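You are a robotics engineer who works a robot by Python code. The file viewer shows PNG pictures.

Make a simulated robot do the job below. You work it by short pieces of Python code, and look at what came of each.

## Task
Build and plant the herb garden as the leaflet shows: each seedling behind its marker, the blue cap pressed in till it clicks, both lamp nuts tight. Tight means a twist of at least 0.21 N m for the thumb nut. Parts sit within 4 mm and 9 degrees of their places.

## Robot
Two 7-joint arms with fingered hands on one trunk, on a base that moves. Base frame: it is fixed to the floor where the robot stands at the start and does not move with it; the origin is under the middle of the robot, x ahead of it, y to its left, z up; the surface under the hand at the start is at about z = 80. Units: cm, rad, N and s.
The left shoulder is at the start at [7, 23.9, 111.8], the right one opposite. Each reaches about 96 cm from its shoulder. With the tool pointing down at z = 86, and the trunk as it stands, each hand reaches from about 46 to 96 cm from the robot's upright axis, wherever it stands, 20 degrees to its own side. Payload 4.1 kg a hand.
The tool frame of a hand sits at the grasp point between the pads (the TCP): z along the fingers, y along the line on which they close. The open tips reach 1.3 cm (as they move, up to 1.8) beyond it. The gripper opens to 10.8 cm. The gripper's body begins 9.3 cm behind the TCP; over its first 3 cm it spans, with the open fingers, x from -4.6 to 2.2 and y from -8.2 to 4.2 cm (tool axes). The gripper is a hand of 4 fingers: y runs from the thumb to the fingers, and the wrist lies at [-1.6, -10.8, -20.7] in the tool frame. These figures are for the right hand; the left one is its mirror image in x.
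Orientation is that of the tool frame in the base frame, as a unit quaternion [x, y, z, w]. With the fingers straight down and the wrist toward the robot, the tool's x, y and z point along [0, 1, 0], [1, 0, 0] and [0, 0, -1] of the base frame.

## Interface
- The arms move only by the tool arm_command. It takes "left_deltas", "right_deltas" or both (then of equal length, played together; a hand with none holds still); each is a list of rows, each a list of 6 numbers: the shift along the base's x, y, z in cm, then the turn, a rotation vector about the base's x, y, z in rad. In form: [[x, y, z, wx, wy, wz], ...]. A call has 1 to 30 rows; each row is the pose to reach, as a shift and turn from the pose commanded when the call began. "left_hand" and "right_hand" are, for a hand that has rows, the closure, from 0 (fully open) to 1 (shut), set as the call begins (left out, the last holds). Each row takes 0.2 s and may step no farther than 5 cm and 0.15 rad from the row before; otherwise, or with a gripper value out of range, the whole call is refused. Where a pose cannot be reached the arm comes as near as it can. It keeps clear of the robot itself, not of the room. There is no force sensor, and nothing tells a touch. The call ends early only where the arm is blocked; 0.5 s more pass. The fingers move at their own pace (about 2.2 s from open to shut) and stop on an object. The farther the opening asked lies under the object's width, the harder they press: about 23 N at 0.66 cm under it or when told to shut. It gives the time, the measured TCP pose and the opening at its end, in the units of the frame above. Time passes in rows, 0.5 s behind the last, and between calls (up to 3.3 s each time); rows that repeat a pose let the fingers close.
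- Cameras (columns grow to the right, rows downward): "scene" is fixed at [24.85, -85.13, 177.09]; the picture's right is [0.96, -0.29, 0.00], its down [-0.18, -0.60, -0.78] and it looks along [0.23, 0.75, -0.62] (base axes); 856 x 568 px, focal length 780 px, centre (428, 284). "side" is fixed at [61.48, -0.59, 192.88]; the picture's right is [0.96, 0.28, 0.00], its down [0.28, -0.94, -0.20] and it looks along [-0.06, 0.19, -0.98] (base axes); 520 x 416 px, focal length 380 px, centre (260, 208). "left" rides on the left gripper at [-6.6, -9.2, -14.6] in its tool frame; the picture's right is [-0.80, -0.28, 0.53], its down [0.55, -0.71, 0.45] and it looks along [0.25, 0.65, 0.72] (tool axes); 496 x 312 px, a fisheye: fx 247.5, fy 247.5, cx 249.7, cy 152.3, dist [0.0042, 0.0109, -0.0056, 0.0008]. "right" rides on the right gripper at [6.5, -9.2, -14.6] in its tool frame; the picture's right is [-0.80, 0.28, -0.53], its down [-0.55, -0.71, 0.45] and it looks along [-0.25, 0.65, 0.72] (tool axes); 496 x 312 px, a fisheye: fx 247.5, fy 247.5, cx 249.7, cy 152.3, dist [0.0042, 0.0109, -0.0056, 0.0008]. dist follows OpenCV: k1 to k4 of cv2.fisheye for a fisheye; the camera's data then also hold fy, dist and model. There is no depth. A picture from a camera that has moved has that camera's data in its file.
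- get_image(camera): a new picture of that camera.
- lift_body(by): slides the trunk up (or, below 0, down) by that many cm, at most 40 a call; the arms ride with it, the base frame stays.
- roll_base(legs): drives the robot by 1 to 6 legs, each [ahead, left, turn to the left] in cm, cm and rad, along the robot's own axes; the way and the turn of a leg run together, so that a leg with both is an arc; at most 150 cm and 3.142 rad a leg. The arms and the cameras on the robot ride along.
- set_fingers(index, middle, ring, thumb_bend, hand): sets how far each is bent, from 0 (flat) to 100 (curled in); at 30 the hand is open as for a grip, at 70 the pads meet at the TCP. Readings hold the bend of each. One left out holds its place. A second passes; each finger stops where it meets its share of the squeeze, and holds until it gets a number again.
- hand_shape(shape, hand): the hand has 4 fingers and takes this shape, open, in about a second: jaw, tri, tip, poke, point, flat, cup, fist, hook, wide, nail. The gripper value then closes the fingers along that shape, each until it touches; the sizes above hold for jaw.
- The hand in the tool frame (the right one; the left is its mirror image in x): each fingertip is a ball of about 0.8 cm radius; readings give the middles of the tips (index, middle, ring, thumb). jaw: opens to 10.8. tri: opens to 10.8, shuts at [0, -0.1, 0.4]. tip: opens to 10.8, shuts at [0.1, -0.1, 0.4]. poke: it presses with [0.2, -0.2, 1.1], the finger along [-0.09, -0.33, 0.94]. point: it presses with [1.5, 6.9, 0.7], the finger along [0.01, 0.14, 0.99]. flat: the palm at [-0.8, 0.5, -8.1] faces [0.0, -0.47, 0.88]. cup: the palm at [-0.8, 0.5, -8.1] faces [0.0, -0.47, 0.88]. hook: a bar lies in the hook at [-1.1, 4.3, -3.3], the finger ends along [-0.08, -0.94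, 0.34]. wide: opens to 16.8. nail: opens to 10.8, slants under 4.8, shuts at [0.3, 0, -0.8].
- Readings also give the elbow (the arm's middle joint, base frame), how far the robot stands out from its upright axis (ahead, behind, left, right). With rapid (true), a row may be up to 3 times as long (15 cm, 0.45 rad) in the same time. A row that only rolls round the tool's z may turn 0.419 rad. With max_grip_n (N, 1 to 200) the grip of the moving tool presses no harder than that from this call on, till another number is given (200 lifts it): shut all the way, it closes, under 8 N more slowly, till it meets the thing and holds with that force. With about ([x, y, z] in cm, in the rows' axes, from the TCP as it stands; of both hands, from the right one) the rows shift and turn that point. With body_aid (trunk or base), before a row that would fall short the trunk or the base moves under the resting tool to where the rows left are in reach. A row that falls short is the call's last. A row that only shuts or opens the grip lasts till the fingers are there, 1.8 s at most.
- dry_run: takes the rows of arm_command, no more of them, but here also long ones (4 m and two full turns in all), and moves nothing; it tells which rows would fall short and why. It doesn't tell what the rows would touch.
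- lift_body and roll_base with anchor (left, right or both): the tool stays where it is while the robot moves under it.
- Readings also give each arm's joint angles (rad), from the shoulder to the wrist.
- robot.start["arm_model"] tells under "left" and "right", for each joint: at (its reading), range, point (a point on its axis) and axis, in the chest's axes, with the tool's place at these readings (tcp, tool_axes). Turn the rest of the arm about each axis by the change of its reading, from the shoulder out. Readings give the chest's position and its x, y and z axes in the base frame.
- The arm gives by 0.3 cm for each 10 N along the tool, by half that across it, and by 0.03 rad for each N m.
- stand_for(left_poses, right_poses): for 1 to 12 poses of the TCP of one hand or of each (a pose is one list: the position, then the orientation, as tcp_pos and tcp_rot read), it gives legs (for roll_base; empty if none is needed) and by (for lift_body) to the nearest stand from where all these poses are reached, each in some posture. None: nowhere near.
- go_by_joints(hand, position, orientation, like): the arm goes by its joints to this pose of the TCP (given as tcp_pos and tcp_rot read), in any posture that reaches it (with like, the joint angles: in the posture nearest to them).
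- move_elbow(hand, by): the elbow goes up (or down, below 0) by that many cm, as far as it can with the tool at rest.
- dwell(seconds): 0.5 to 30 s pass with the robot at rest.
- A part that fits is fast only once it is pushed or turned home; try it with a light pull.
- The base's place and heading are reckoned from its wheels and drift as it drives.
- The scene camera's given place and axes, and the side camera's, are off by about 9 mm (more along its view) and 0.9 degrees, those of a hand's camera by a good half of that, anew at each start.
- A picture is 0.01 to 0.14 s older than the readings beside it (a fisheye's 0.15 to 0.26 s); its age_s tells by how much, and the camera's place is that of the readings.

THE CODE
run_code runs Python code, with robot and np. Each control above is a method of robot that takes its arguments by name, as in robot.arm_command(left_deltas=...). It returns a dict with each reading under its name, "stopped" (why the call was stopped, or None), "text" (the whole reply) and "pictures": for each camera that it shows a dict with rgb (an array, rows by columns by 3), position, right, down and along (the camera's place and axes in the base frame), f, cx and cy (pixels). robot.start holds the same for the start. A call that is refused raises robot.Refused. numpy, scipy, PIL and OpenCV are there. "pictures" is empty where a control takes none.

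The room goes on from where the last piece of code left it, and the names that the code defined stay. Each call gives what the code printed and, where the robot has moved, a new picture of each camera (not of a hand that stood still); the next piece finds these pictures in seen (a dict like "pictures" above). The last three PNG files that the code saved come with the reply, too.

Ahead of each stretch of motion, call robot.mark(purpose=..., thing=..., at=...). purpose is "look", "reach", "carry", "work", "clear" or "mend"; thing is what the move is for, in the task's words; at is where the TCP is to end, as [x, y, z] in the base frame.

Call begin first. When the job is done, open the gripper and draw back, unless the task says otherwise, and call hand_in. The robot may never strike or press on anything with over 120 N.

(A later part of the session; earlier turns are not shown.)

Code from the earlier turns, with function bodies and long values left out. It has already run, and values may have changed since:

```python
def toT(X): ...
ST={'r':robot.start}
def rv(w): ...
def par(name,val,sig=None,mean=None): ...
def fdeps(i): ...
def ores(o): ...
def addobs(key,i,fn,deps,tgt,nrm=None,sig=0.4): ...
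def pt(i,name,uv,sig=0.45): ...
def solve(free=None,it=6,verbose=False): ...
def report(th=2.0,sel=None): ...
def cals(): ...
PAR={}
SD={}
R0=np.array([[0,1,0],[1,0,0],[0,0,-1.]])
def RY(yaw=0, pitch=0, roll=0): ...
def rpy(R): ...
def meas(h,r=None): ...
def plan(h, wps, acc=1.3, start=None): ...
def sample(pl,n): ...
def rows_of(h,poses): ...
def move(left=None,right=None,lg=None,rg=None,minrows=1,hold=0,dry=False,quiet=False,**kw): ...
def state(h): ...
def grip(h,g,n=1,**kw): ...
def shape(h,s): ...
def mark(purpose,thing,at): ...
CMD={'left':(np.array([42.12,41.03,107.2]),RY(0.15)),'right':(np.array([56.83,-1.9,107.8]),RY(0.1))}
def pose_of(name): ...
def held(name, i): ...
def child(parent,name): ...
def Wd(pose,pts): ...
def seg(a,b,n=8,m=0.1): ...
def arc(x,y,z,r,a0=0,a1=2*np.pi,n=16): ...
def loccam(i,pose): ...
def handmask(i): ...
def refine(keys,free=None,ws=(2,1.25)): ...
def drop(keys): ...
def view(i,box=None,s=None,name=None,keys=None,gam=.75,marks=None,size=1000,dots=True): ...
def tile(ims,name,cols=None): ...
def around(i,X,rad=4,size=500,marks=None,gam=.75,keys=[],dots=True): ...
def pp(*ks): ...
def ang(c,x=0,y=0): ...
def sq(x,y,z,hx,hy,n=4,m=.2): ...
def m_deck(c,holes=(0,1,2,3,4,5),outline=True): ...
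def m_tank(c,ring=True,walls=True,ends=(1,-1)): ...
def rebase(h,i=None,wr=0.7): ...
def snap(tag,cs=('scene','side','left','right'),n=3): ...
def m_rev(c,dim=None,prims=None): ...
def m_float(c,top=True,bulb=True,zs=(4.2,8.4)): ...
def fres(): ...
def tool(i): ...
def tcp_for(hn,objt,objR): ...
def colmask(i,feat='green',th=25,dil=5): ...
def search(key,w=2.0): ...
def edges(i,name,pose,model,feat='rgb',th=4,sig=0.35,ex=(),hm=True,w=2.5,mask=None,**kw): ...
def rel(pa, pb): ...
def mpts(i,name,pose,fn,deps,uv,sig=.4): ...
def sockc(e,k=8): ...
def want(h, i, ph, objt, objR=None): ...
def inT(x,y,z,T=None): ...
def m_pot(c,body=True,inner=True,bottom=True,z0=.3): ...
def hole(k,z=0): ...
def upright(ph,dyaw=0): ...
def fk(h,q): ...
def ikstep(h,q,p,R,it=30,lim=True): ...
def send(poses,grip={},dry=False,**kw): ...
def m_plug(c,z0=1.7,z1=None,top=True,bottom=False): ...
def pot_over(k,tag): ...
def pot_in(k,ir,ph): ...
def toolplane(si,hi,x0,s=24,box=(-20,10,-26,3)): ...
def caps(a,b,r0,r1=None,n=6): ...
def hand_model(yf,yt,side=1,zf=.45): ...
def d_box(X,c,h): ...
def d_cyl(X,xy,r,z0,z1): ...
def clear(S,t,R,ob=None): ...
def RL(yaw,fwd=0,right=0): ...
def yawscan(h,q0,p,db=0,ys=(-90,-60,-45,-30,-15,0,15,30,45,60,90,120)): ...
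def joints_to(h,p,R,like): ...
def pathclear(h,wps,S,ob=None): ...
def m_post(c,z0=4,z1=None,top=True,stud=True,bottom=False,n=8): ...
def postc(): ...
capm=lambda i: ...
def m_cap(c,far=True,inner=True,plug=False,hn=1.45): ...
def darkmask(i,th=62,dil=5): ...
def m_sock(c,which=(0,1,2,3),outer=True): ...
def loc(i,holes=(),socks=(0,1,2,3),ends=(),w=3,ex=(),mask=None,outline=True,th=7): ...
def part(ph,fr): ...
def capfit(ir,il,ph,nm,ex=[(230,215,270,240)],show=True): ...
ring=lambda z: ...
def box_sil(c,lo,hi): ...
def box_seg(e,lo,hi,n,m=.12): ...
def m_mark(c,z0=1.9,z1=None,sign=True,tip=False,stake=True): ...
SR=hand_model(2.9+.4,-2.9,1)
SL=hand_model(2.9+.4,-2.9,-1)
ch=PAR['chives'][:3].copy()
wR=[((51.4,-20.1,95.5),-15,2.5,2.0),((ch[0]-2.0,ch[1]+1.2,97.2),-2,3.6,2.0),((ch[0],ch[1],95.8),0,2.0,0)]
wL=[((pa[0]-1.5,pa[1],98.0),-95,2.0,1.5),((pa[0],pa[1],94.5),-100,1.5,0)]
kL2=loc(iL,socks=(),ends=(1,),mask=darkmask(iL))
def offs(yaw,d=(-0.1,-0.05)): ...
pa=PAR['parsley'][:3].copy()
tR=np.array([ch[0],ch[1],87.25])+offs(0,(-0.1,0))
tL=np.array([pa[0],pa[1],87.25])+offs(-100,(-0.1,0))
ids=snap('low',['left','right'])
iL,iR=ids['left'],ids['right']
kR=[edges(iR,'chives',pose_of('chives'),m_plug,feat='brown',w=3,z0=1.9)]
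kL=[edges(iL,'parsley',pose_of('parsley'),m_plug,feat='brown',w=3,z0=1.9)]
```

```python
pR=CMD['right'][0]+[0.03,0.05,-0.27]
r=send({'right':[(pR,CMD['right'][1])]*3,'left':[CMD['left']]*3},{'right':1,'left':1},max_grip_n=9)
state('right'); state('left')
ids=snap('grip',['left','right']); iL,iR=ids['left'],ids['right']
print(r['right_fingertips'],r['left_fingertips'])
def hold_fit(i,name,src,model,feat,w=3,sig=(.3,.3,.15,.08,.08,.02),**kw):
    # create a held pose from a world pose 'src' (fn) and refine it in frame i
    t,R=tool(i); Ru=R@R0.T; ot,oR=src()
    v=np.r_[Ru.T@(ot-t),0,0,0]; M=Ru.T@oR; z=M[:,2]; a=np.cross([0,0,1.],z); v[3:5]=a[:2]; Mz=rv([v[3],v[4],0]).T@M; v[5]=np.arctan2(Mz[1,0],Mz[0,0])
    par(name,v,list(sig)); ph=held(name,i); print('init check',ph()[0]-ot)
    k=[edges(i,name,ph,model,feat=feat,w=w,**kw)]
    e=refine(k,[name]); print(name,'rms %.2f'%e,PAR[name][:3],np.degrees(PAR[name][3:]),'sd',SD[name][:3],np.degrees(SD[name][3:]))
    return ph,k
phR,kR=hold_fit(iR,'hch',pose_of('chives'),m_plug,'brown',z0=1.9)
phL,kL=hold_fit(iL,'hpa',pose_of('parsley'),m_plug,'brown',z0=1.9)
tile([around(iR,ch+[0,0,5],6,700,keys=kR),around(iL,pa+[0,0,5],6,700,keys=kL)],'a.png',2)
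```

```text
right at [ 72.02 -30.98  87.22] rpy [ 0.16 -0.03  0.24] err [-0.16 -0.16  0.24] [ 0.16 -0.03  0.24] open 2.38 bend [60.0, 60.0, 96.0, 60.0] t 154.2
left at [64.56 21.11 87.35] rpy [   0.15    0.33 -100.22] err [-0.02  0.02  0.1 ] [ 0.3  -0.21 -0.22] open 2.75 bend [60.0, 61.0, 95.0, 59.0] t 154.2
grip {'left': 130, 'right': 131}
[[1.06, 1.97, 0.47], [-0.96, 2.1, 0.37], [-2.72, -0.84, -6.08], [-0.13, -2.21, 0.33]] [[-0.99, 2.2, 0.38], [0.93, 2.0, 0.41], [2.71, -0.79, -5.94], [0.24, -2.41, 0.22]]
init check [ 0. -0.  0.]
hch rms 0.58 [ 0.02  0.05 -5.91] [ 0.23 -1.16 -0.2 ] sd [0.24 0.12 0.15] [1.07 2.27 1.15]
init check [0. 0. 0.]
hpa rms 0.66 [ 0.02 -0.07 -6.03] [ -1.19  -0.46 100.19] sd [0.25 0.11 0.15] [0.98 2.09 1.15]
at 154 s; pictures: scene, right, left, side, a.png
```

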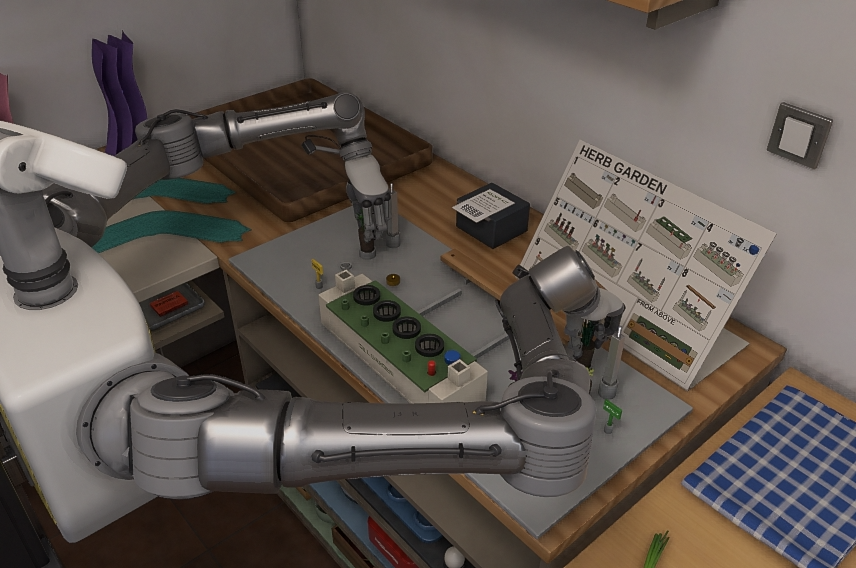

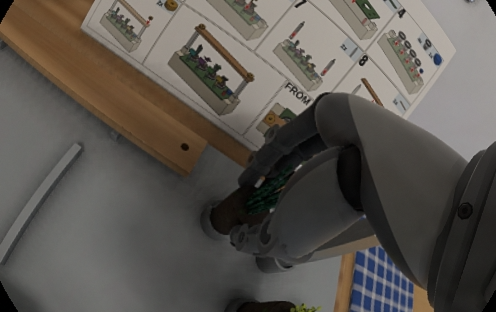

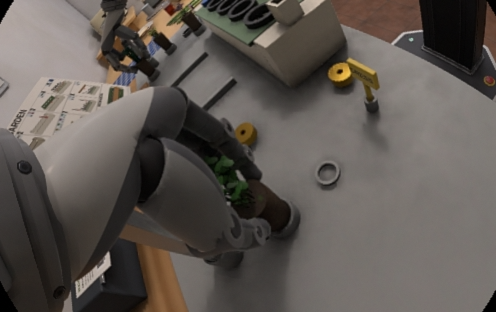

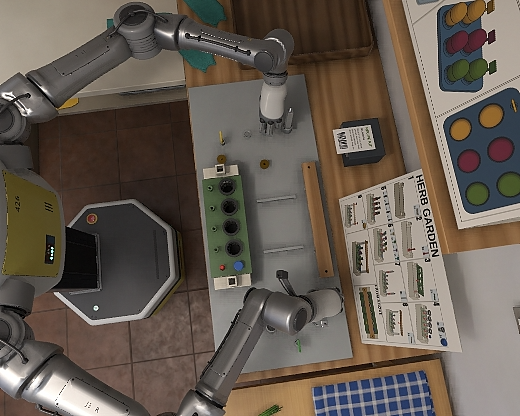

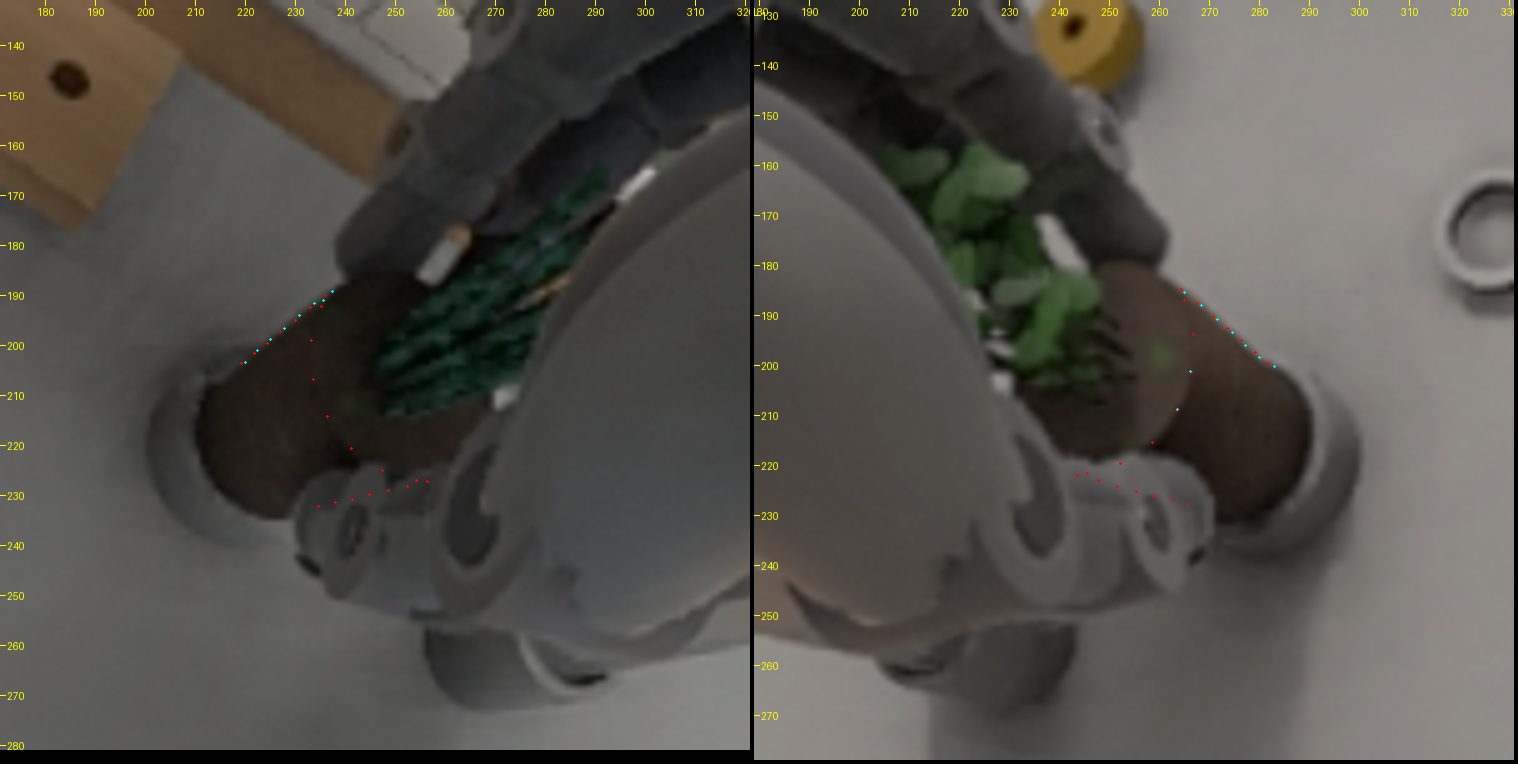

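```python
rebase('right',iR); rebase('left',iL)
h1=hole(0) if abs(hole(0)[1]-2.5)<1 else hole(1); print(h1,[hole(k) for k in range(4)] if abs(hole(0)[1]-2.5)<1 else 'onebased')
pR=CMD['right'][0].copy(); pL=CMD['left'][0].copy()
wR=[(pR+[0,0,3.0],0,1.2,0.8),(pR+[-3,3,9.5],0,3.0,2.5),((h1[0]+3,h1[1]-3,97.8),22,4.2,2.0),((h1[0],h1[1],96.1),25,1.6,0)]
wL=[(pL+[0,0,3.0],-100,1.2,0.8),(pL+[-1.5,-.5,8],-95,2.0,2.0),((59,18.5,98),-62,1.5,0)]
mark('carry','chives seedling to pot 1',(h1[0],h1[1],90.6))
move(right=wR,left=wL)
ids=snap('ch1',['scene','side','left','right']); iL,iR=ids['left'],ids['right']
tile([view(iR,size=900),view(iL,size=900)],'a.png',2)
```

```text
rebase right [-0.2  -0.13  0.21] [ 0.09 -0.02  0.21]
rebase left [0.05 0.03 0.05] [ 0.35 -0.22 -0.18]
[50.68  2.47 88.27] onebased
19 rows
left at [59.01 18.34 97.93] rpy [ -0.21   0.1  -62.05] err [ 0.01 -0.16 -0.07] [-0.01  0.23 -0.05] open 2.56 bend [61.0, 61.0, 100.0, 61.0] t 159.3
right at [50.69  2.38 95.98] rpy [ 0.    0.   24.78] err [ 0.01 -0.09 -0.12] [-0.    0.   -0.22] open 2.36 bend [60.0, 61.0, 100.0, 60.0] t 159.3
ch1 {'scene': 132, 'side': 133, 'left': 134, 'right': 135}
Traceback (most recent call last):
  File "code88", line 9, in <module>
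    tile([view(iR,size=900),view(iL,size=900)],'a.png',2)
          ~~~~^^^^^^^^^^^^^
ValueError: need at least one array to concatenate
at 159 s; pictures: scene, right, left, side
```

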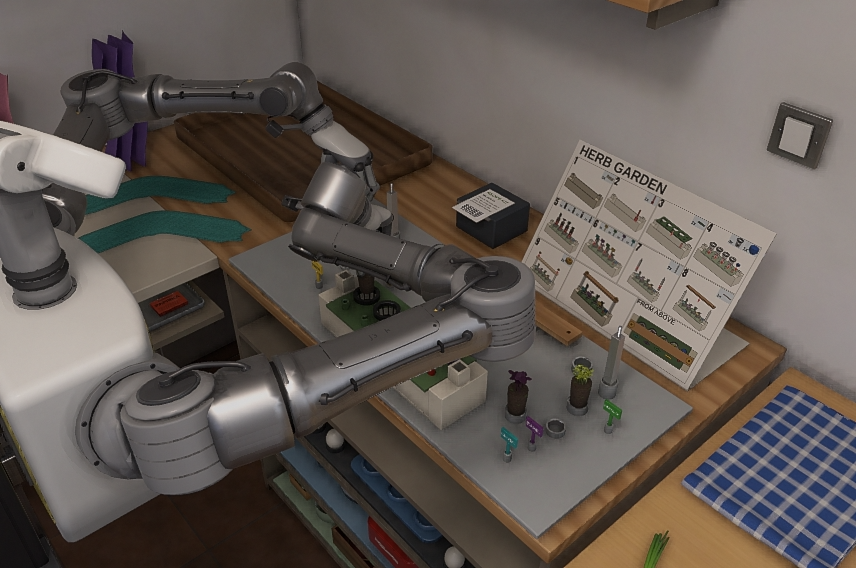

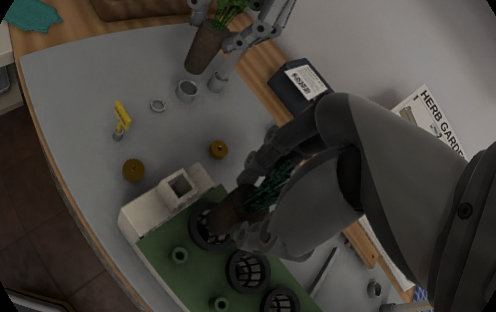

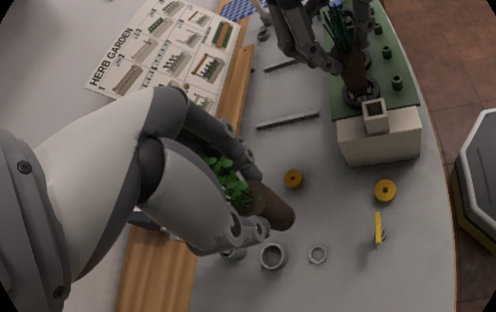

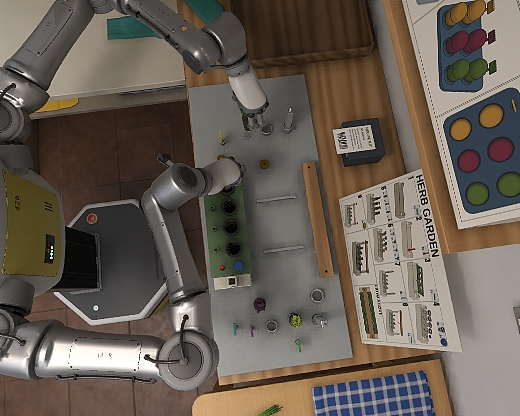

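```python
print(toT(np.array(ST['r']['right_elbow'])),toT(np.array(ST['r']['left_elbow'])))
kdR=loc(iR,socks=(0,1),ends=(1,),mask=darkmask(iR)); kdL=loc(iL,socks=(0,1,2),ends=(1,),mask=darkmask(iL))
phR=held('hch',iR); phL=held('hpa',iL)
par('hch',PAR['hch'].copy(),[.4,.4,.2,.1,.1,.02]); par('hpa',PAR['hpa'].copy(),[.4,.4,.2,.1,.1,.02])
k1=[edges(iR,'hch',phR,m_plug,feat='brown',w=4,z0=.3,z1=4.5,top=False,bottom=True),edges(iL,'hch',phR,m_plug,feat='brown',w=4,z0=.3,z1=4.5,top=False,bottom=True)]
k2=[edges(iL,'hpa',phL,m_plug,feat='brown',w=4,z0=.3,z1=4.5,top=False,bottom=True),edges(iR,'hpa',phL,m_plug,feat='brown',w=4,z0=.3,z1=4.5,top=False,bottom=True)]
print(refine(k1+k2,['hch','hpa'],ws=(3,2,1.25)))
for n_,ph in(('hch',phR),('hpa',phL)): print(n_,PAR[n_][:3],np.degrees(PAR[n_][3:]),SD[n_][:3],'world',ph()[0],ph()[1][:,2])
tile([around(iR,phR()[0]+[0,0,2],5,550,keys=k1+kdR),around(iL,phR()[0]+[0,0,2],5,550,keys=k1+kdL),around(iL,phL()[0]+[0,0,3],5,550,keys=k2),around(iR,phL()[0]+[0,0,3],5,550,keys=k2)],'a.png',2)
```

```text
[ 40.91 -38.09 116.7 ] [ 26.    47.51 117.23]
loc 135 right rms 0.87 tool [50.91  2.6  95.75] corr [ 0.17  0.23 -0.12] sd [0.02 0.01 0.03]
loc 134 left rms 0.86 tool [59.   18.44 97.96] corr [-0.02 -0.    0.03] sd [0.02 0.03 0.05]
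1.4959222079148893
hch [-0.11  0.17 -6.12] [ 1.77  0.2  -0.37] [0.02 0.02 0.04] world [50.74  2.7  89.63] [ 0.01 -0.03  1.  ]
hpa [-0.01 -0.11 -6.  ] [ -1.43  -0.82 100.27] [0.01 0.02 0.02] world [58.88 18.39 91.96] [0.02 0.02 1.  ]
at 159 s; pictures: a.png
```

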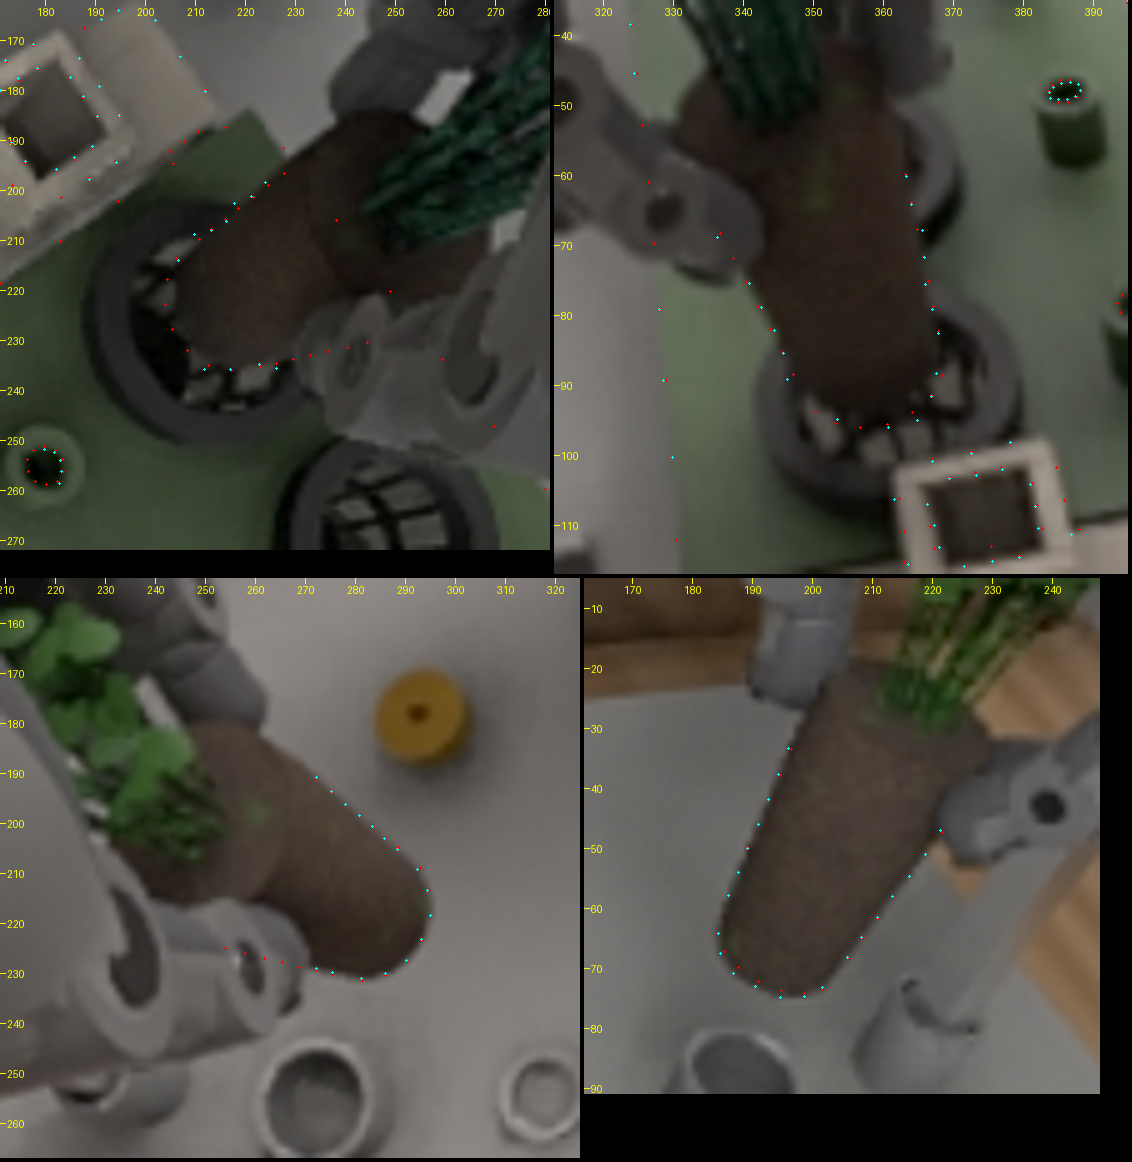

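```python
def lower(h,i,ph,tgt,fr=0.8,first=0.6,v=1.2,R=None):
    Rn=part(ph,fr) if R is None else R
    ot=ph()[0]
    p1,R1=want(h,i,ph,[tgt[0],tgt[1],ot[2]-first],Rn); p2,R2=want(h,i,ph,tgt,Rn)
    return [(p1,R1,0.5,0.3),(p2+[0,0,.8],R2,v,0.4),(p2,R2,0.5,0)]
w=lower('right',iR,phR,[h1[0],h1[1],84.6],first=0.4)
mark('carry','chives seedling into pot 1',w[-1][0])
move(right=w)
ids=snap('ch2',['left','right']); iL,iR=ids['left'],ids['right']
kdR=loc(iR,socks=(0,1),ends=(1,),mask=darkmask(iR)); kdL=loc(iL,socks=(0,1,2),ends=(1,),mask=darkmask(iL))
phR=held('hch',iR); print(phR())
tile([around(iR,h1+[0,0,2],5,650,keys=kdR),around(iL,h1+[0,0,2],5,650,keys=kdL)],'a.png',2)
```

```text
7 rows
right at [50.55  2.49 91.03] rpy [-1.3  -0.12 24.78] err [ 0.01  0.13 -0.04] [ 0.04  0.02 -0.22] open 2.41 bend [60.0, 61.0, 100.0, 60.0] t 161.3
ch2 {'left': 136, 'right': 137}
loc 137 right rms 1.04 tool [50.7   2.55 90.8 ] corr [ 0.12  0.02 -0.21] sd [0.01 0.01 0.02]
loc 136 left rms 1.00 tool [58.98 18.44 97.96] corr [-0.03 -0.02  0.02] sd [0.03 0.04 0.06]
(array([50.58,  2.52, 84.68]), array([[ 0.91, -0.42,  0.01],
       [ 0.42,  0.91, -0.  ],
       [-0.  ,  0.01,  1.  ]]))
at 161 s; pictures: scene, right, side, a.png
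```

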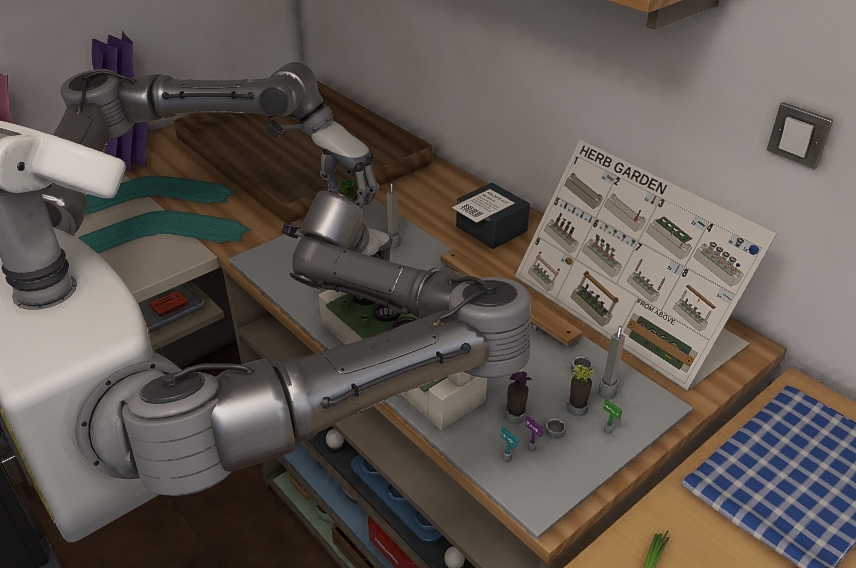

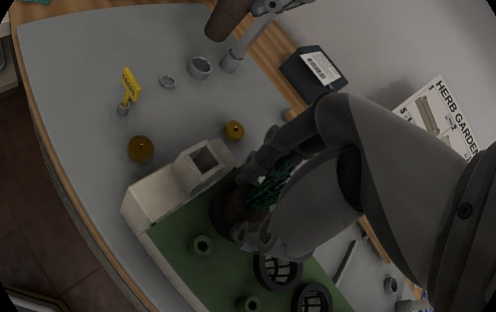

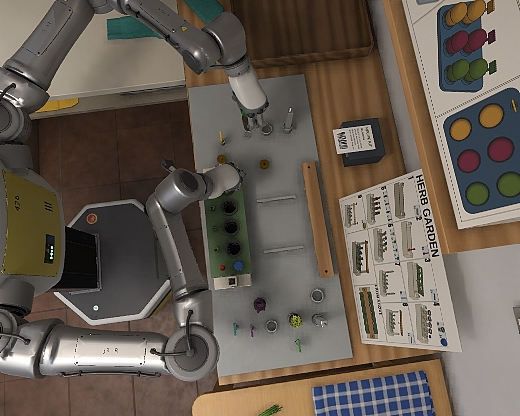

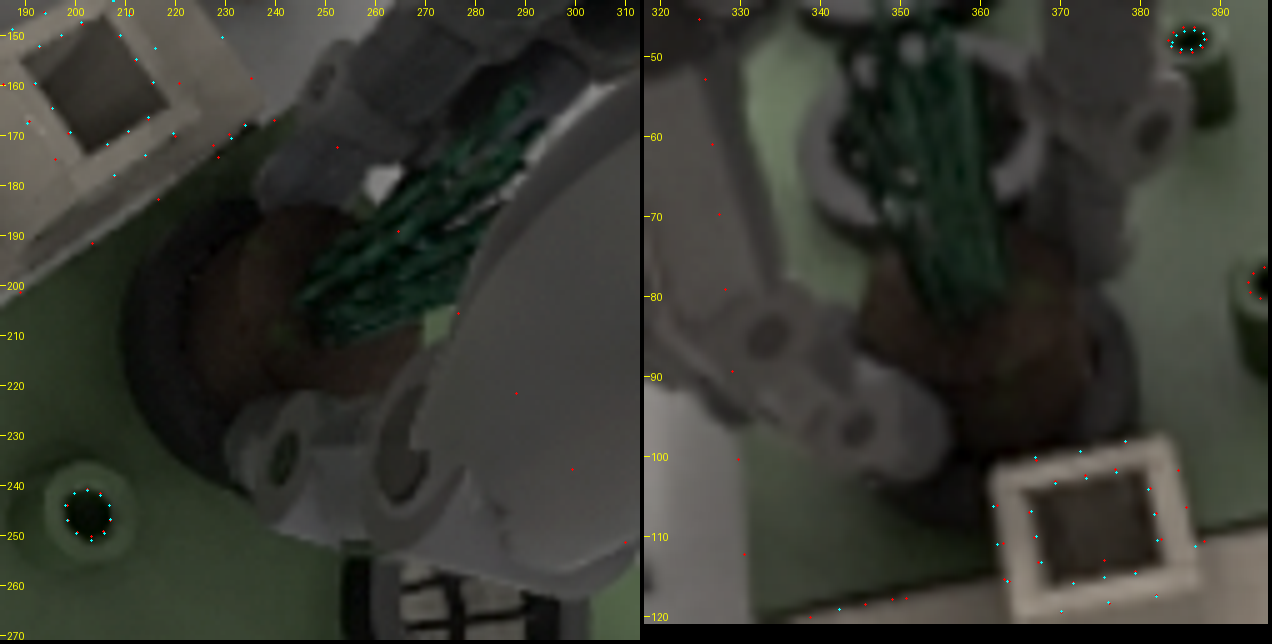

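```python
import types
pl=plan('left',[((57.5,2,99),-45,3.5,2.5),((50.5,-9.1,96.1),-30,2,0)])
print(type(pl),len(pl)); 
for x in pl: print(type(x),np.shape(x) if not callable(x) else 'fn', x if np.size(x)<3 else '')
import dis
dis.dis(move)
```

```text
END_FOR
                POP_TOP
       L10:     STORE_FAST              13 (ns)
                STORE_FAST               9 (h)
                STORE_FAST              12 (p)
                LOAD_GLOBAL              5 (max + NULL)
                LOAD_GLOBAL              5 (max + NULL)
                LOAD_FAST               13 (ns)
                LOAD_ATTR               13 (values + NULL|self)
                CALL                     0
                CALL                     1
                LOAD_FAST                4 (minrows)
                CALL                     2
                STORE_FAST              14 (n)

  54            BUILD_MAP                0
                STORE_FAST              15 (poses)

  55            LOAD_FAST               11 (pl)
                LOAD_ATTR                3 (items + NULL|self)
                CALL                     0
                GET_ITER
       L11:     FOR_ITER                63 (to L12)
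                UNPACK_SEQUENCE          2
                STORE_FAST_STORE_FAST  156 (h, p)

  56            LOAD_GLOBAL             15 (min + NULL)
                LOAD_FAST               14 (n)
                LOAD_GLOBAL              7 (int + NULL)
                LOAD_FAST_LOAD_FAST    217 (ns, h)
                BINARY_SUBSCR
                LOAD_CONST               6 (1.6)
                BINARY_OP                5 (*)
                CALL                     1
                CALL                     2
                STORE_FAST              16 (m)
                LOAD_GLOBAL             17 (sample + NULL)
                LOAD_FAST               12 (p)
                LOAD_FAST               16 (m)
                CALL                     2
                STORE_FAST              17 (ps)
                LOAD_FAST               17 (ps)
                LOAD_FAST               17 (ps)
                LOAD_CONST               5 (-1)
                BINARY_SUBSCR
                BUILD_LIST               1
                LOAD_FAST               14 (n)
                LOAD_FAST               16 (m)
                BINARY_OP               10 (-)
                LOAD_FAST                5 (hold)
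                BINARY_OP                0 (+)
                BINARY_OP                5 (*)
                BINARY_OP                0 (+)
                LOAD_FAST_LOAD_FAST    249 (poses, h)
                STORE_SUBSCR
                JUMP_BACKWARD           65 (to L11)

  55   L12:     END_FOR
                POP_TOP

  57            LOAD_CONST               1 ('left')
                LOAD_FAST                2 (lg)
                BUILD_TUPLE              2
                LOAD_CONST               2 ('right')
                LOAD_FAST                3 (rg)
                BUILD_TUPLE              2
                BUILD_TUPLE              2
                GET_ITER
                LOAD_FAST_AND_CLEAR      9 (h)
                LOAD_FAST_AND_CLEAR     18 (g)
                SWAP                     3
       L13:     BUILD_MAP                0
                SWAP                     2
                GET_ITER
       L14:     FOR_ITER                14 (to L17)
                UNPACK_SEQUENCE          2
                STORE_FAST               9 (h)
                STORE_FAST              18 (g)
                LOAD_FAST               18 (g)
       L15:     POP_JUMP_IF_NOT_NONE     2 (to L16)
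                JUMP_BACKWARD           11 (to L14)
       L16:     LOAD_FAST                9 (h)
                LOAD_FAST               18 (g)
                MAP_ADD                  2
                JUMP_BACKWARD           16 (to L14)
       L17:     END_FOR
                POP_TOP
       L18:     STORE_FAST              19 (grip)
                STORE_FAST               9 (h)
                STORE_FAST              18 (g)

  58            LOAD_FAST               19 (grip)
                GET_ITER
       L19:     FOR_ITER                27 (to L21)
                STORE_FAST               9 (h)

  59            LOAD_FAST_LOAD_FAST    159 (h, poses)
                CONTAINS_OP              1
                POP_JUMP_IF_TRUE         2 (to L20)
                JUMP_BACKWARD           10 (to L19)
       L20:     LOAD_GLOBAL             18 (CMD)
                LOAD_FAST                9 (h)
                BINARY_SUBSCR
                BUILD_LIST               1
                LOAD_FAST_LOAD_FAST    229 (n, hold)
                BINARY_OP                0 (+)
                BINARY_OP                5 (*)
                LOAD_FAST_LOAD_FAST    249 (poses, h)
                STORE_SUBSCR
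                JUMP_BACKWARD           29 (to L19)

  58   L21:     END_FOR
                POP_TOP

  60            LOAD_GLOBAL             21 (send + NULL)
                LOAD_FAST               15 (poses)
                LOAD_FAST               19 (grip)
                LOAD_FAST                6 (dry)
                BUILD_TUPLE              3
                BUILD_MAP                0
                LOAD_FAST                8 (kw)
                DICT_MERGE               1
                CALL_FUNCTION_EX         1
                STORE_FAST              20 (r)

  61            LOAD_FAST                6 (dry)
                TO_BOOL
                POP_JUMP_IF_FALSE       18 (to L22)
                LOAD_GLOBAL             23 (print + NULL)
                LOAD_FAST               14 (n)
                LOAD_CONST               7 ('rows:')
                LOAD_FAST               20 (r)
                LOAD_CONST               8 ('text')
                BINARY_SUBSCR
                CALL                     3
                POP_TOP
                LOAD_FAST               20 (r)
                RETURN_VALUE

  62   L22:     LOAD_FAST                7 (quiet)
                TO_BOOL
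                POP_JUMP_IF_TRUE        39 (to L27)
                LOAD_GLOBAL             23 (print + NULL)
                LOAD_FAST               14 (n)
                LOAD_CONST               9 ('rows')
                CALL                     2
                POP_TOP
                LOAD_FAST               15 (poses)
                GET_ITER
                LOAD_FAST_AND_CLEAR      9 (h)
                SWAP                     2
       L23:     BUILD_LIST               0
                SWAP                     2
                GET_ITER
       L24:     FOR_ITER                14 (to L25)
                STORE_FAST               9 (h)
                LOAD_GLOBAL             25 (state + NULL)
                LOAD_FAST                9 (h)
                CALL                     1
                LIST_APPEND              2
                JUMP_BACKWARD           16 (to L24)
       L25:     END_FOR
                POP_TOP
       L26:     POP_TOP
                STORE_FAST               9 (h)

  63   L27:     LOAD_FAST               20 (r)
                RETURN_VALUE

  --   L28:     SWAP                     2
                POP_TOP

  52            SWAP                     3
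                STORE_FAST              10 (w)
                STORE_FAST               9 (h)
                RERAISE                  0

  --   L29:     SWAP                     2
                POP_TOP

  53            SWAP                     3
                STORE_FAST              12 (p)
                STORE_FAST               9 (h)
                RERAISE                  0

  --   L30:     SWAP                     2
                POP_TOP

  57            SWAP                     3
                STORE_FAST              18 (g)
                STORE_FAST               9 (h)
                RERAISE                  0

  --   L31:     SWAP                     2
                POP_TOP

  62            SWAP                     2
                STORE_FAST               9 (h)
                RERAISE                  0
ExceptionTable:
  L1 to L3 -> L28 [3]
  L4 to L6 -> L28 [3]
  L7 to L10 -> L29 [3]
  L13 to L15 -> L30 [3]
  L16 to L18 -> L30 [3]
  L23 to L26 -> L31 [2]
at 161 s; pictures: none, as the robot has not moved
```

```python
print(type(pl),len(pl))
for x in (pl.items() if isinstance(pl,dict) else pl): print(type(x),np.shape(x), np.asarray(x).ravel()[-1] if np.size(x) else '')
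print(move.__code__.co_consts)
```

```text
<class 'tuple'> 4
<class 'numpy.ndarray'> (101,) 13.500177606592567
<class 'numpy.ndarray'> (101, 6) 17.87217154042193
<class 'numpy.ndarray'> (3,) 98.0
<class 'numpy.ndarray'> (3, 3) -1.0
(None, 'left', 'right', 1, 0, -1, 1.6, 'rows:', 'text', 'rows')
at 161 s; pictures: none, as the robot has not moved
```

```python
def rows(h,wps,start=None,slow=1.0):
    pl=plan(h,wps,start=start); return sample(pl,max(1,int(np.ceil(pl[0][-1]*slow))))
def pad(P):
    n=max(len(v) for v in P.values()); return {h:v+[v[-1]]*(n-len(v)) for h,v in P.items()}
def delayed(h,d,ps): return [CMD[h]]*d+ps
def camsph(side): return np.array([[6.5*side,-9.2,-14.6,2.2],[5*side,-10,-17,2],[-1.6*side,-10.8,-20.7,5],[-1.6*side,-14,-19,5.5]])
def gap(P,SRm=None,SLm=None):
    a=np.vstack([SR if SRm is None else SRm,camsph(1)]); b=np.vstack([SL if SLm is None else SLm,camsph(-1)]); o=[]
    for (p,R),(q,Q) in zip(P['right'],P['left']):
        A=a[:,:3]@R.T+p; B=b[:,:3]@Q.T+q
        o.append((np.linalg.norm(A[:,None]-B[None],axis=2)-a[:,3][:,None]-b[:,3][None]).min())
    return np.round(o,1)
def go(P,g={},**kw):
    r=send(pad(P),g,**kw); print(len(pad(P)[next(iter(P))]),'rows'); [state(h) for h in P]; return r
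rebase('right',iR,0); rebase('left',iL)
ba=PAR['basil'][:3].copy(); h3=hole(3); pR=CMD['right'][0].copy(); RR=CMD['right'][1]
relrows=[(pR+[0,0,-.15],RR)]*2
wR=[(pR+[0,0,7.5],RR,2.6,2.0),((ba[0]-.5,ba[1]+3,97.5),2,4.4,2.0),((ba[0]+.1,ba[1],94.3),0,2.0,0)]
pL3,RL3=tcp_for('hpa',[h3[0],h3[1],90.0],rv([0,0,np.radians(100.27-30)])@np.eye(3))
print(pL3,rpy(RL3))
wL=[((58.5,1.0,99.0),-48,3.8,3.0),(pL3+[1.2,-.2,1.8],RL3,3.0,1.2),(pL3,RL3,1.2,0)]
P={'right':relrows+rows('right',wR,start=relrows[-1]),'left':delayed('left',6,rows('left',wL))}
print({h:len(v) for h,v in P.items()},gap(pad(P)))
print(np.round([np.r_[a[0],b[0]] for a,b in zip(pad(P)['right'],pad(P)['left'])],1))
```

```text
rebase right [ 0.15  0.19 -0.27] [-0.1   0.11 -0.08]
rebase left [-0.02 -0.06 -0.04] [-0.01  0.09  0.11]
[50.57 -9.21 96.  ] [  1.43   0.82 -29.99]
{'right': 17, 'left': 19} [ 9.4  9.4  9.3  8.9  8.6  9.2 10.4 11.7 12.7 13.4 14.2 15.9 16.2 14.7 13.  11.1  9.9  9.8 10. ]
[[ 50.7   2.6  90.7  59.   18.4  98. ]
 [ 50.7   2.6  90.7  59.   18.4  98. ]
 [ 50.7   2.6  91.4  59.   18.4  98. ]
 [ 50.7   2.6  93.5  59.   18.4  98. ]
 [ 50.7   2.6  96.1  59.   18.4  98. ]
 [ 50.8   1.7  98.   59.   18.4  98. ]
 [ 51.1  -0.6  98.2  59.   17.7  98. ]
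 [ 51.6  -4.1  98.1  58.9  15.6  98.1]
 [ 52.2  -8.4  98.   58.8  12.4  98.3]
 [ 52.8 -12.7  97.9  58.7   8.6  98.5]
 [ 53.5 -17.   97.8  58.6   5.   98.8]
 [ 54.1 -21.4  97.7  58.4   2.2  98.9]
 [ 54.5 -24.8  97.6  57.5  -0.4  98.8]
 [ 54.9 -27.2  97.3  56.1  -2.7  98.6]
 [ 55.2 -29.   96.2  54.5  -5.2  98.3]
 [ 55.5 -30.3  94.9  53.   -7.6  98. ]
 [ 55.6 -30.9  94.3  51.9  -9.1  97.7]
 [ 55.6 -30.9  94.3  51.   -9.3  96.6]
 [ 55.6 -30.9  94.3  50.6  -9.2  96. ]]
at 161 s; pictures: none, as the robot has not moved
```

```python
mark('carry','parsley seedling to pot 3 (right hand lets go of the chives and goes to the basil)',pL3)
go(P,{'right':1-4.6/10.8})
ids=snap('pa1',['scene','side','left','right']); iL,iR=ids['left'],ids['right']
kdL=loc(iL,socks=(0,1,2,3),ends=(-1,),mask=darkmask(iL))
phL=held('hpa',iL); print(phL()[0],phL()[1][:,2],h3)
kR=[edges(iR,'basil',pose_of('basil'),m_plug,feat='brown',w=3,z0=1.9,top=False)]
kdR=loc(iR,socks=(),ends=(-1,),mask=darkmask(iR))
print(refine(kR+kdR,['f%d'%iR,'basil']),tool(iR)[0],PAR['basil'])
par('hpa',PAR['hpa'].copy(),[.2,.2,.1,.05,.05,.02])
k2=[edges(iL,'hpa',phL,m_plug,feat='brown',w=3,z0=.3,z1=4.5,top=False,bottom=True),edges(iR,'hpa',phL,m_plug,feat='brown',w=3,z0=.3,z1=4.5,top=False,bottom=True)]
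print(refine(k2,['hpa'])); print(PAR['hpa'][:3],np.degrees(PAR['hpa'][3:]),phL()[0],phL()[1][:,2])
tile([around(iL,phL()[0]+[0,0,2],5,550,keys=k2+kdL),around(iR,phL()[0]+[0,0,2],5,550,keys=k2+kdR),around(iR,ba+[0,0,5],5,550,keys=kR),around(ids['scene'],h1+[0,0,2],7,550)],'a.png',2)
```

```text
19 rows
right at [ 55.24 -30.73  94.24] rpy [0.19 0.12 0.08] err [-0.34  0.13 -0.06] [0.19 0.12 0.08] open 4.6 bend [53.0, 53.0, 95.0, 53.0] t 166.4
left at [50.59 -9.21 96.13] rpy [  1.41   0.89 -30.31] err [ 0.02 -0.    0.13] [ 0.02  0.07 -0.32] open 2.65 bend [60.0, 61.0, 100.0, 60.0] t 166.4
pa1 {'scene': 138, 'side': 139, 'left': 140, 'right': 141}
loc 140 left rms 0.62 tool [50.58 -9.39 96.16] corr [ 0.02 -0.27 -0.02] sd [0.01 0.01 0.02]
[50.52 -9.29 90.16] [ 0. -0.  1.] [50.51 -9.13 88.31]
loc 141 right rms 0.61 tool [ 55.43 -30.89  94.4 ] corr [ 0.06 -0.15  0.1 ] sd [0.01 0.01 0.03]
0.6737976561583288 [ 55.43 -30.89  94.41] [ 55.46 -30.88  81.34   0.     0.01  -0.  ]
1.6338234524841648
[-0.05 -0.09 -6.01] [ -1.17  -0.33 100.2 ] [50.49 -9.24 90.15] [ 0.01 -0.01  1.  ]
at 166 s; pictures: scene, right, left, side, a.png
```

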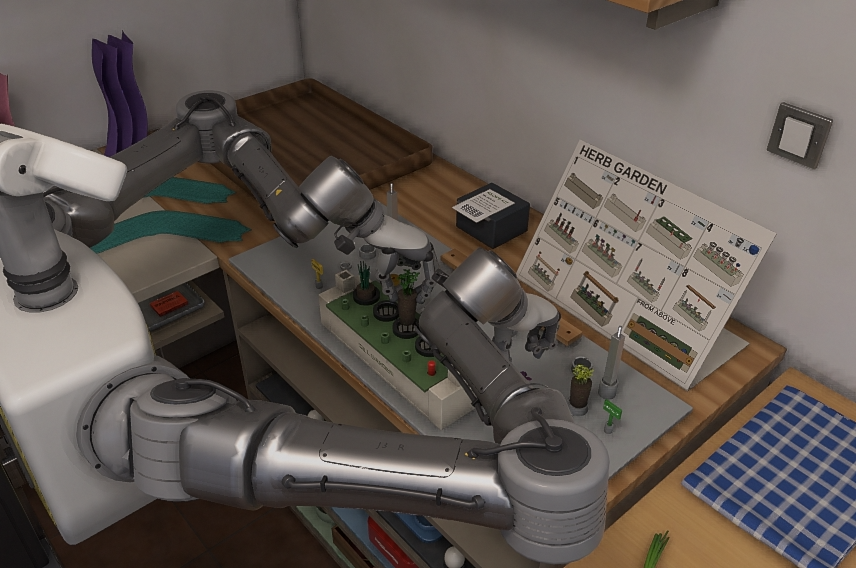

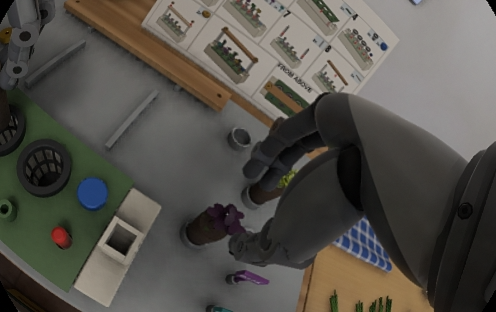

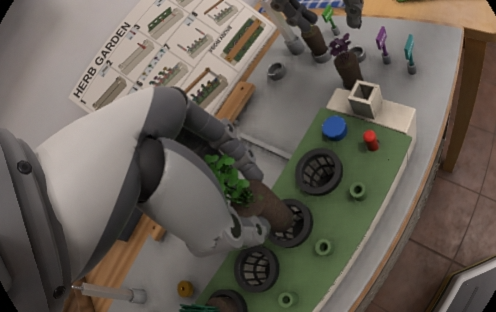

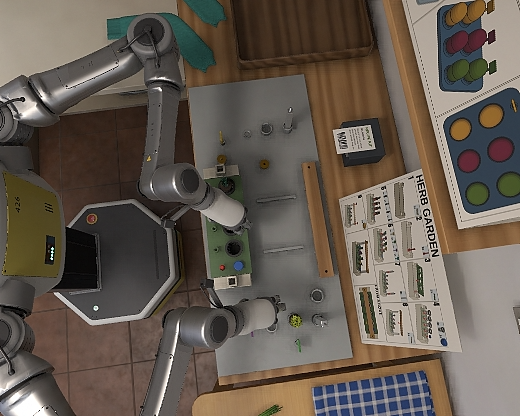

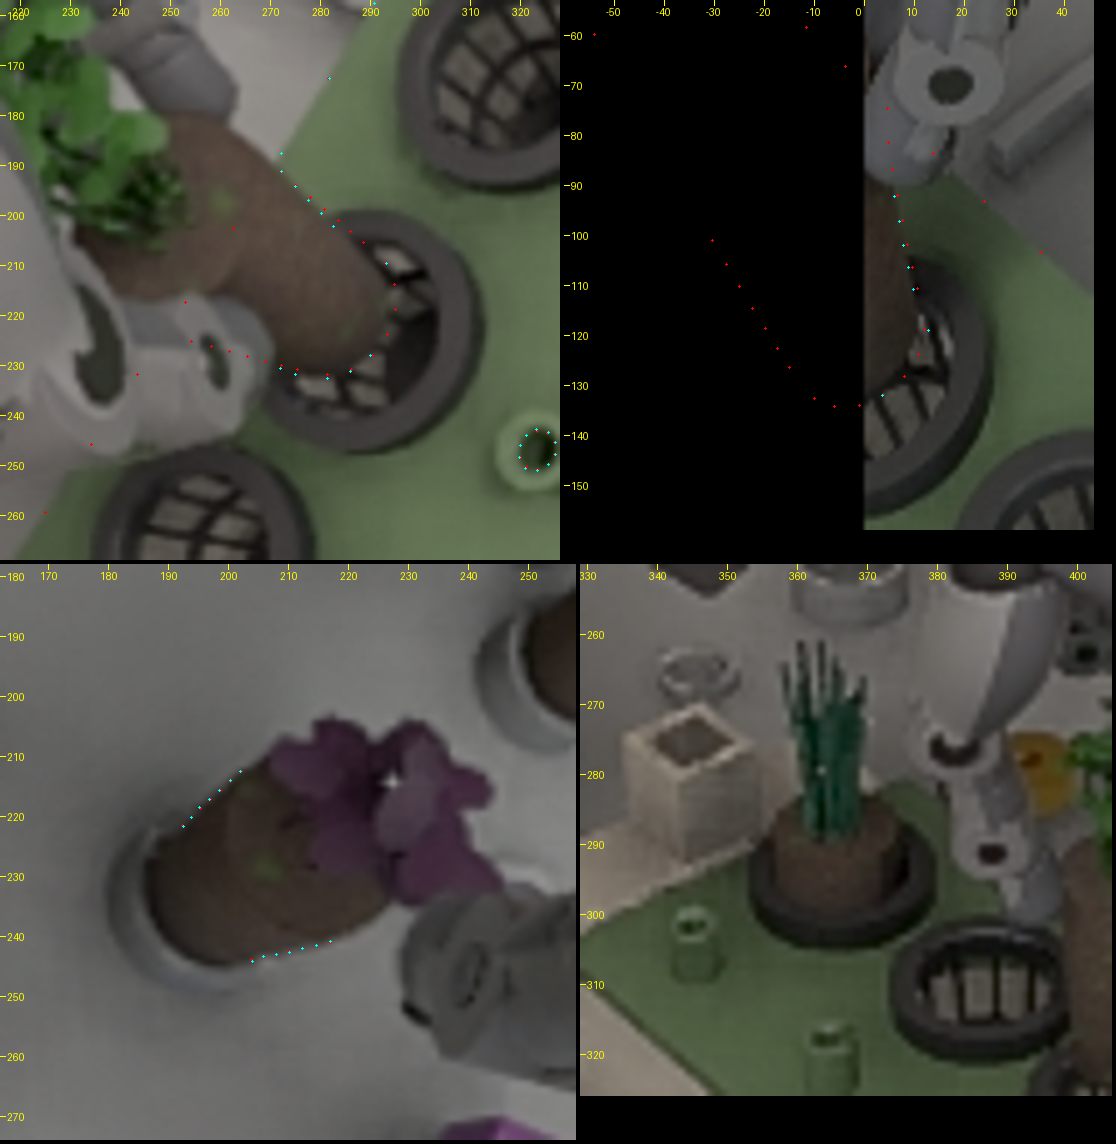

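```python
rebase('right',iR); ba=PAR['basil'][:3].copy()
tR=np.array([ba[0]+.1,ba[1],87.1])
wL=lower('left',iL,phL,[h3[0],h3[1],84.65],fr=0.5,first=0.5)
mark('carry','parsley seedling into pot 3 (right hand reaches for the basil)',wL[-1][0])
move(left=wL,right=[(tR+[0,0,5],0,1.2,1.0),(tR,0,1.5,0)],rg=1-5.1/10.8)
ids=snap('pa2',['left','right']); iL,iR=ids['left'],ids['right']
kdL=loc(iL,socks=(1,2,3),ends=(-1,),mask=darkmask(iL))
phL=held('hpa',iL); print(phL()[0],phL()[1][:,2],h3)
kR=[edges(iR,'basil',pose_of('basil'),m_plug,feat='brown',w=3,z0=1.9,top=False)]
kdR=loc(iR,socks=(),ends=(-1,),mask=darkmask(iR))
print(refine(kR+kdR,['f%d'%iR]),tool(iR)[0],tR)
tile([around(iL,h3+[0,0,2],5,650,keys=kdL),around(iR,ba+[0,0,5],5,650,keys=kR)],'a.png',2)
```

```text
rebase right [-0.14 -0.02  0.11] [0.2  0.08 0.04]
7 rows
left at [50.52 -9.   90.55] rpy [  0.94   0.54 -30.16] err [-0.05  0.06  0.06] [-0.2   0.15 -0.16] open 2.58 bend [60.0, 61.0, 100.0, 60.0] t 168.3
right at [ 55.51 -30.77  87.21] rpy [0.19 0.12 0.08] err [-0.05  0.11  0.11] [0.19 0.12 0.08] open 5.0 bend [52.0, 51.0, 95.0, 52.0] t 168.3
pa2 {'left': 142, 'right': 143}
loc 142 left rms 0.73 tool [50.62 -9.13 90.7 ] corr [ 0.02 -0.08  0.1 ] sd [0.01 0.01 0.01]
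[50.54 -9.05 84.69] [ 0. -0.  1.] [50.51 -9.13 88.31]
loc 143 right rms 0.94 tool [ 55.59 -30.85  87.18] corr [-0.01 -0.07  0.02] sd [0.01 0.01 0.02]
1.0225697106622338 [ 55.59 -30.84  87.18] [ 55.56 -30.88  87.1 ]
at 168 s; pictures: scene, right, left, side, a.png
```

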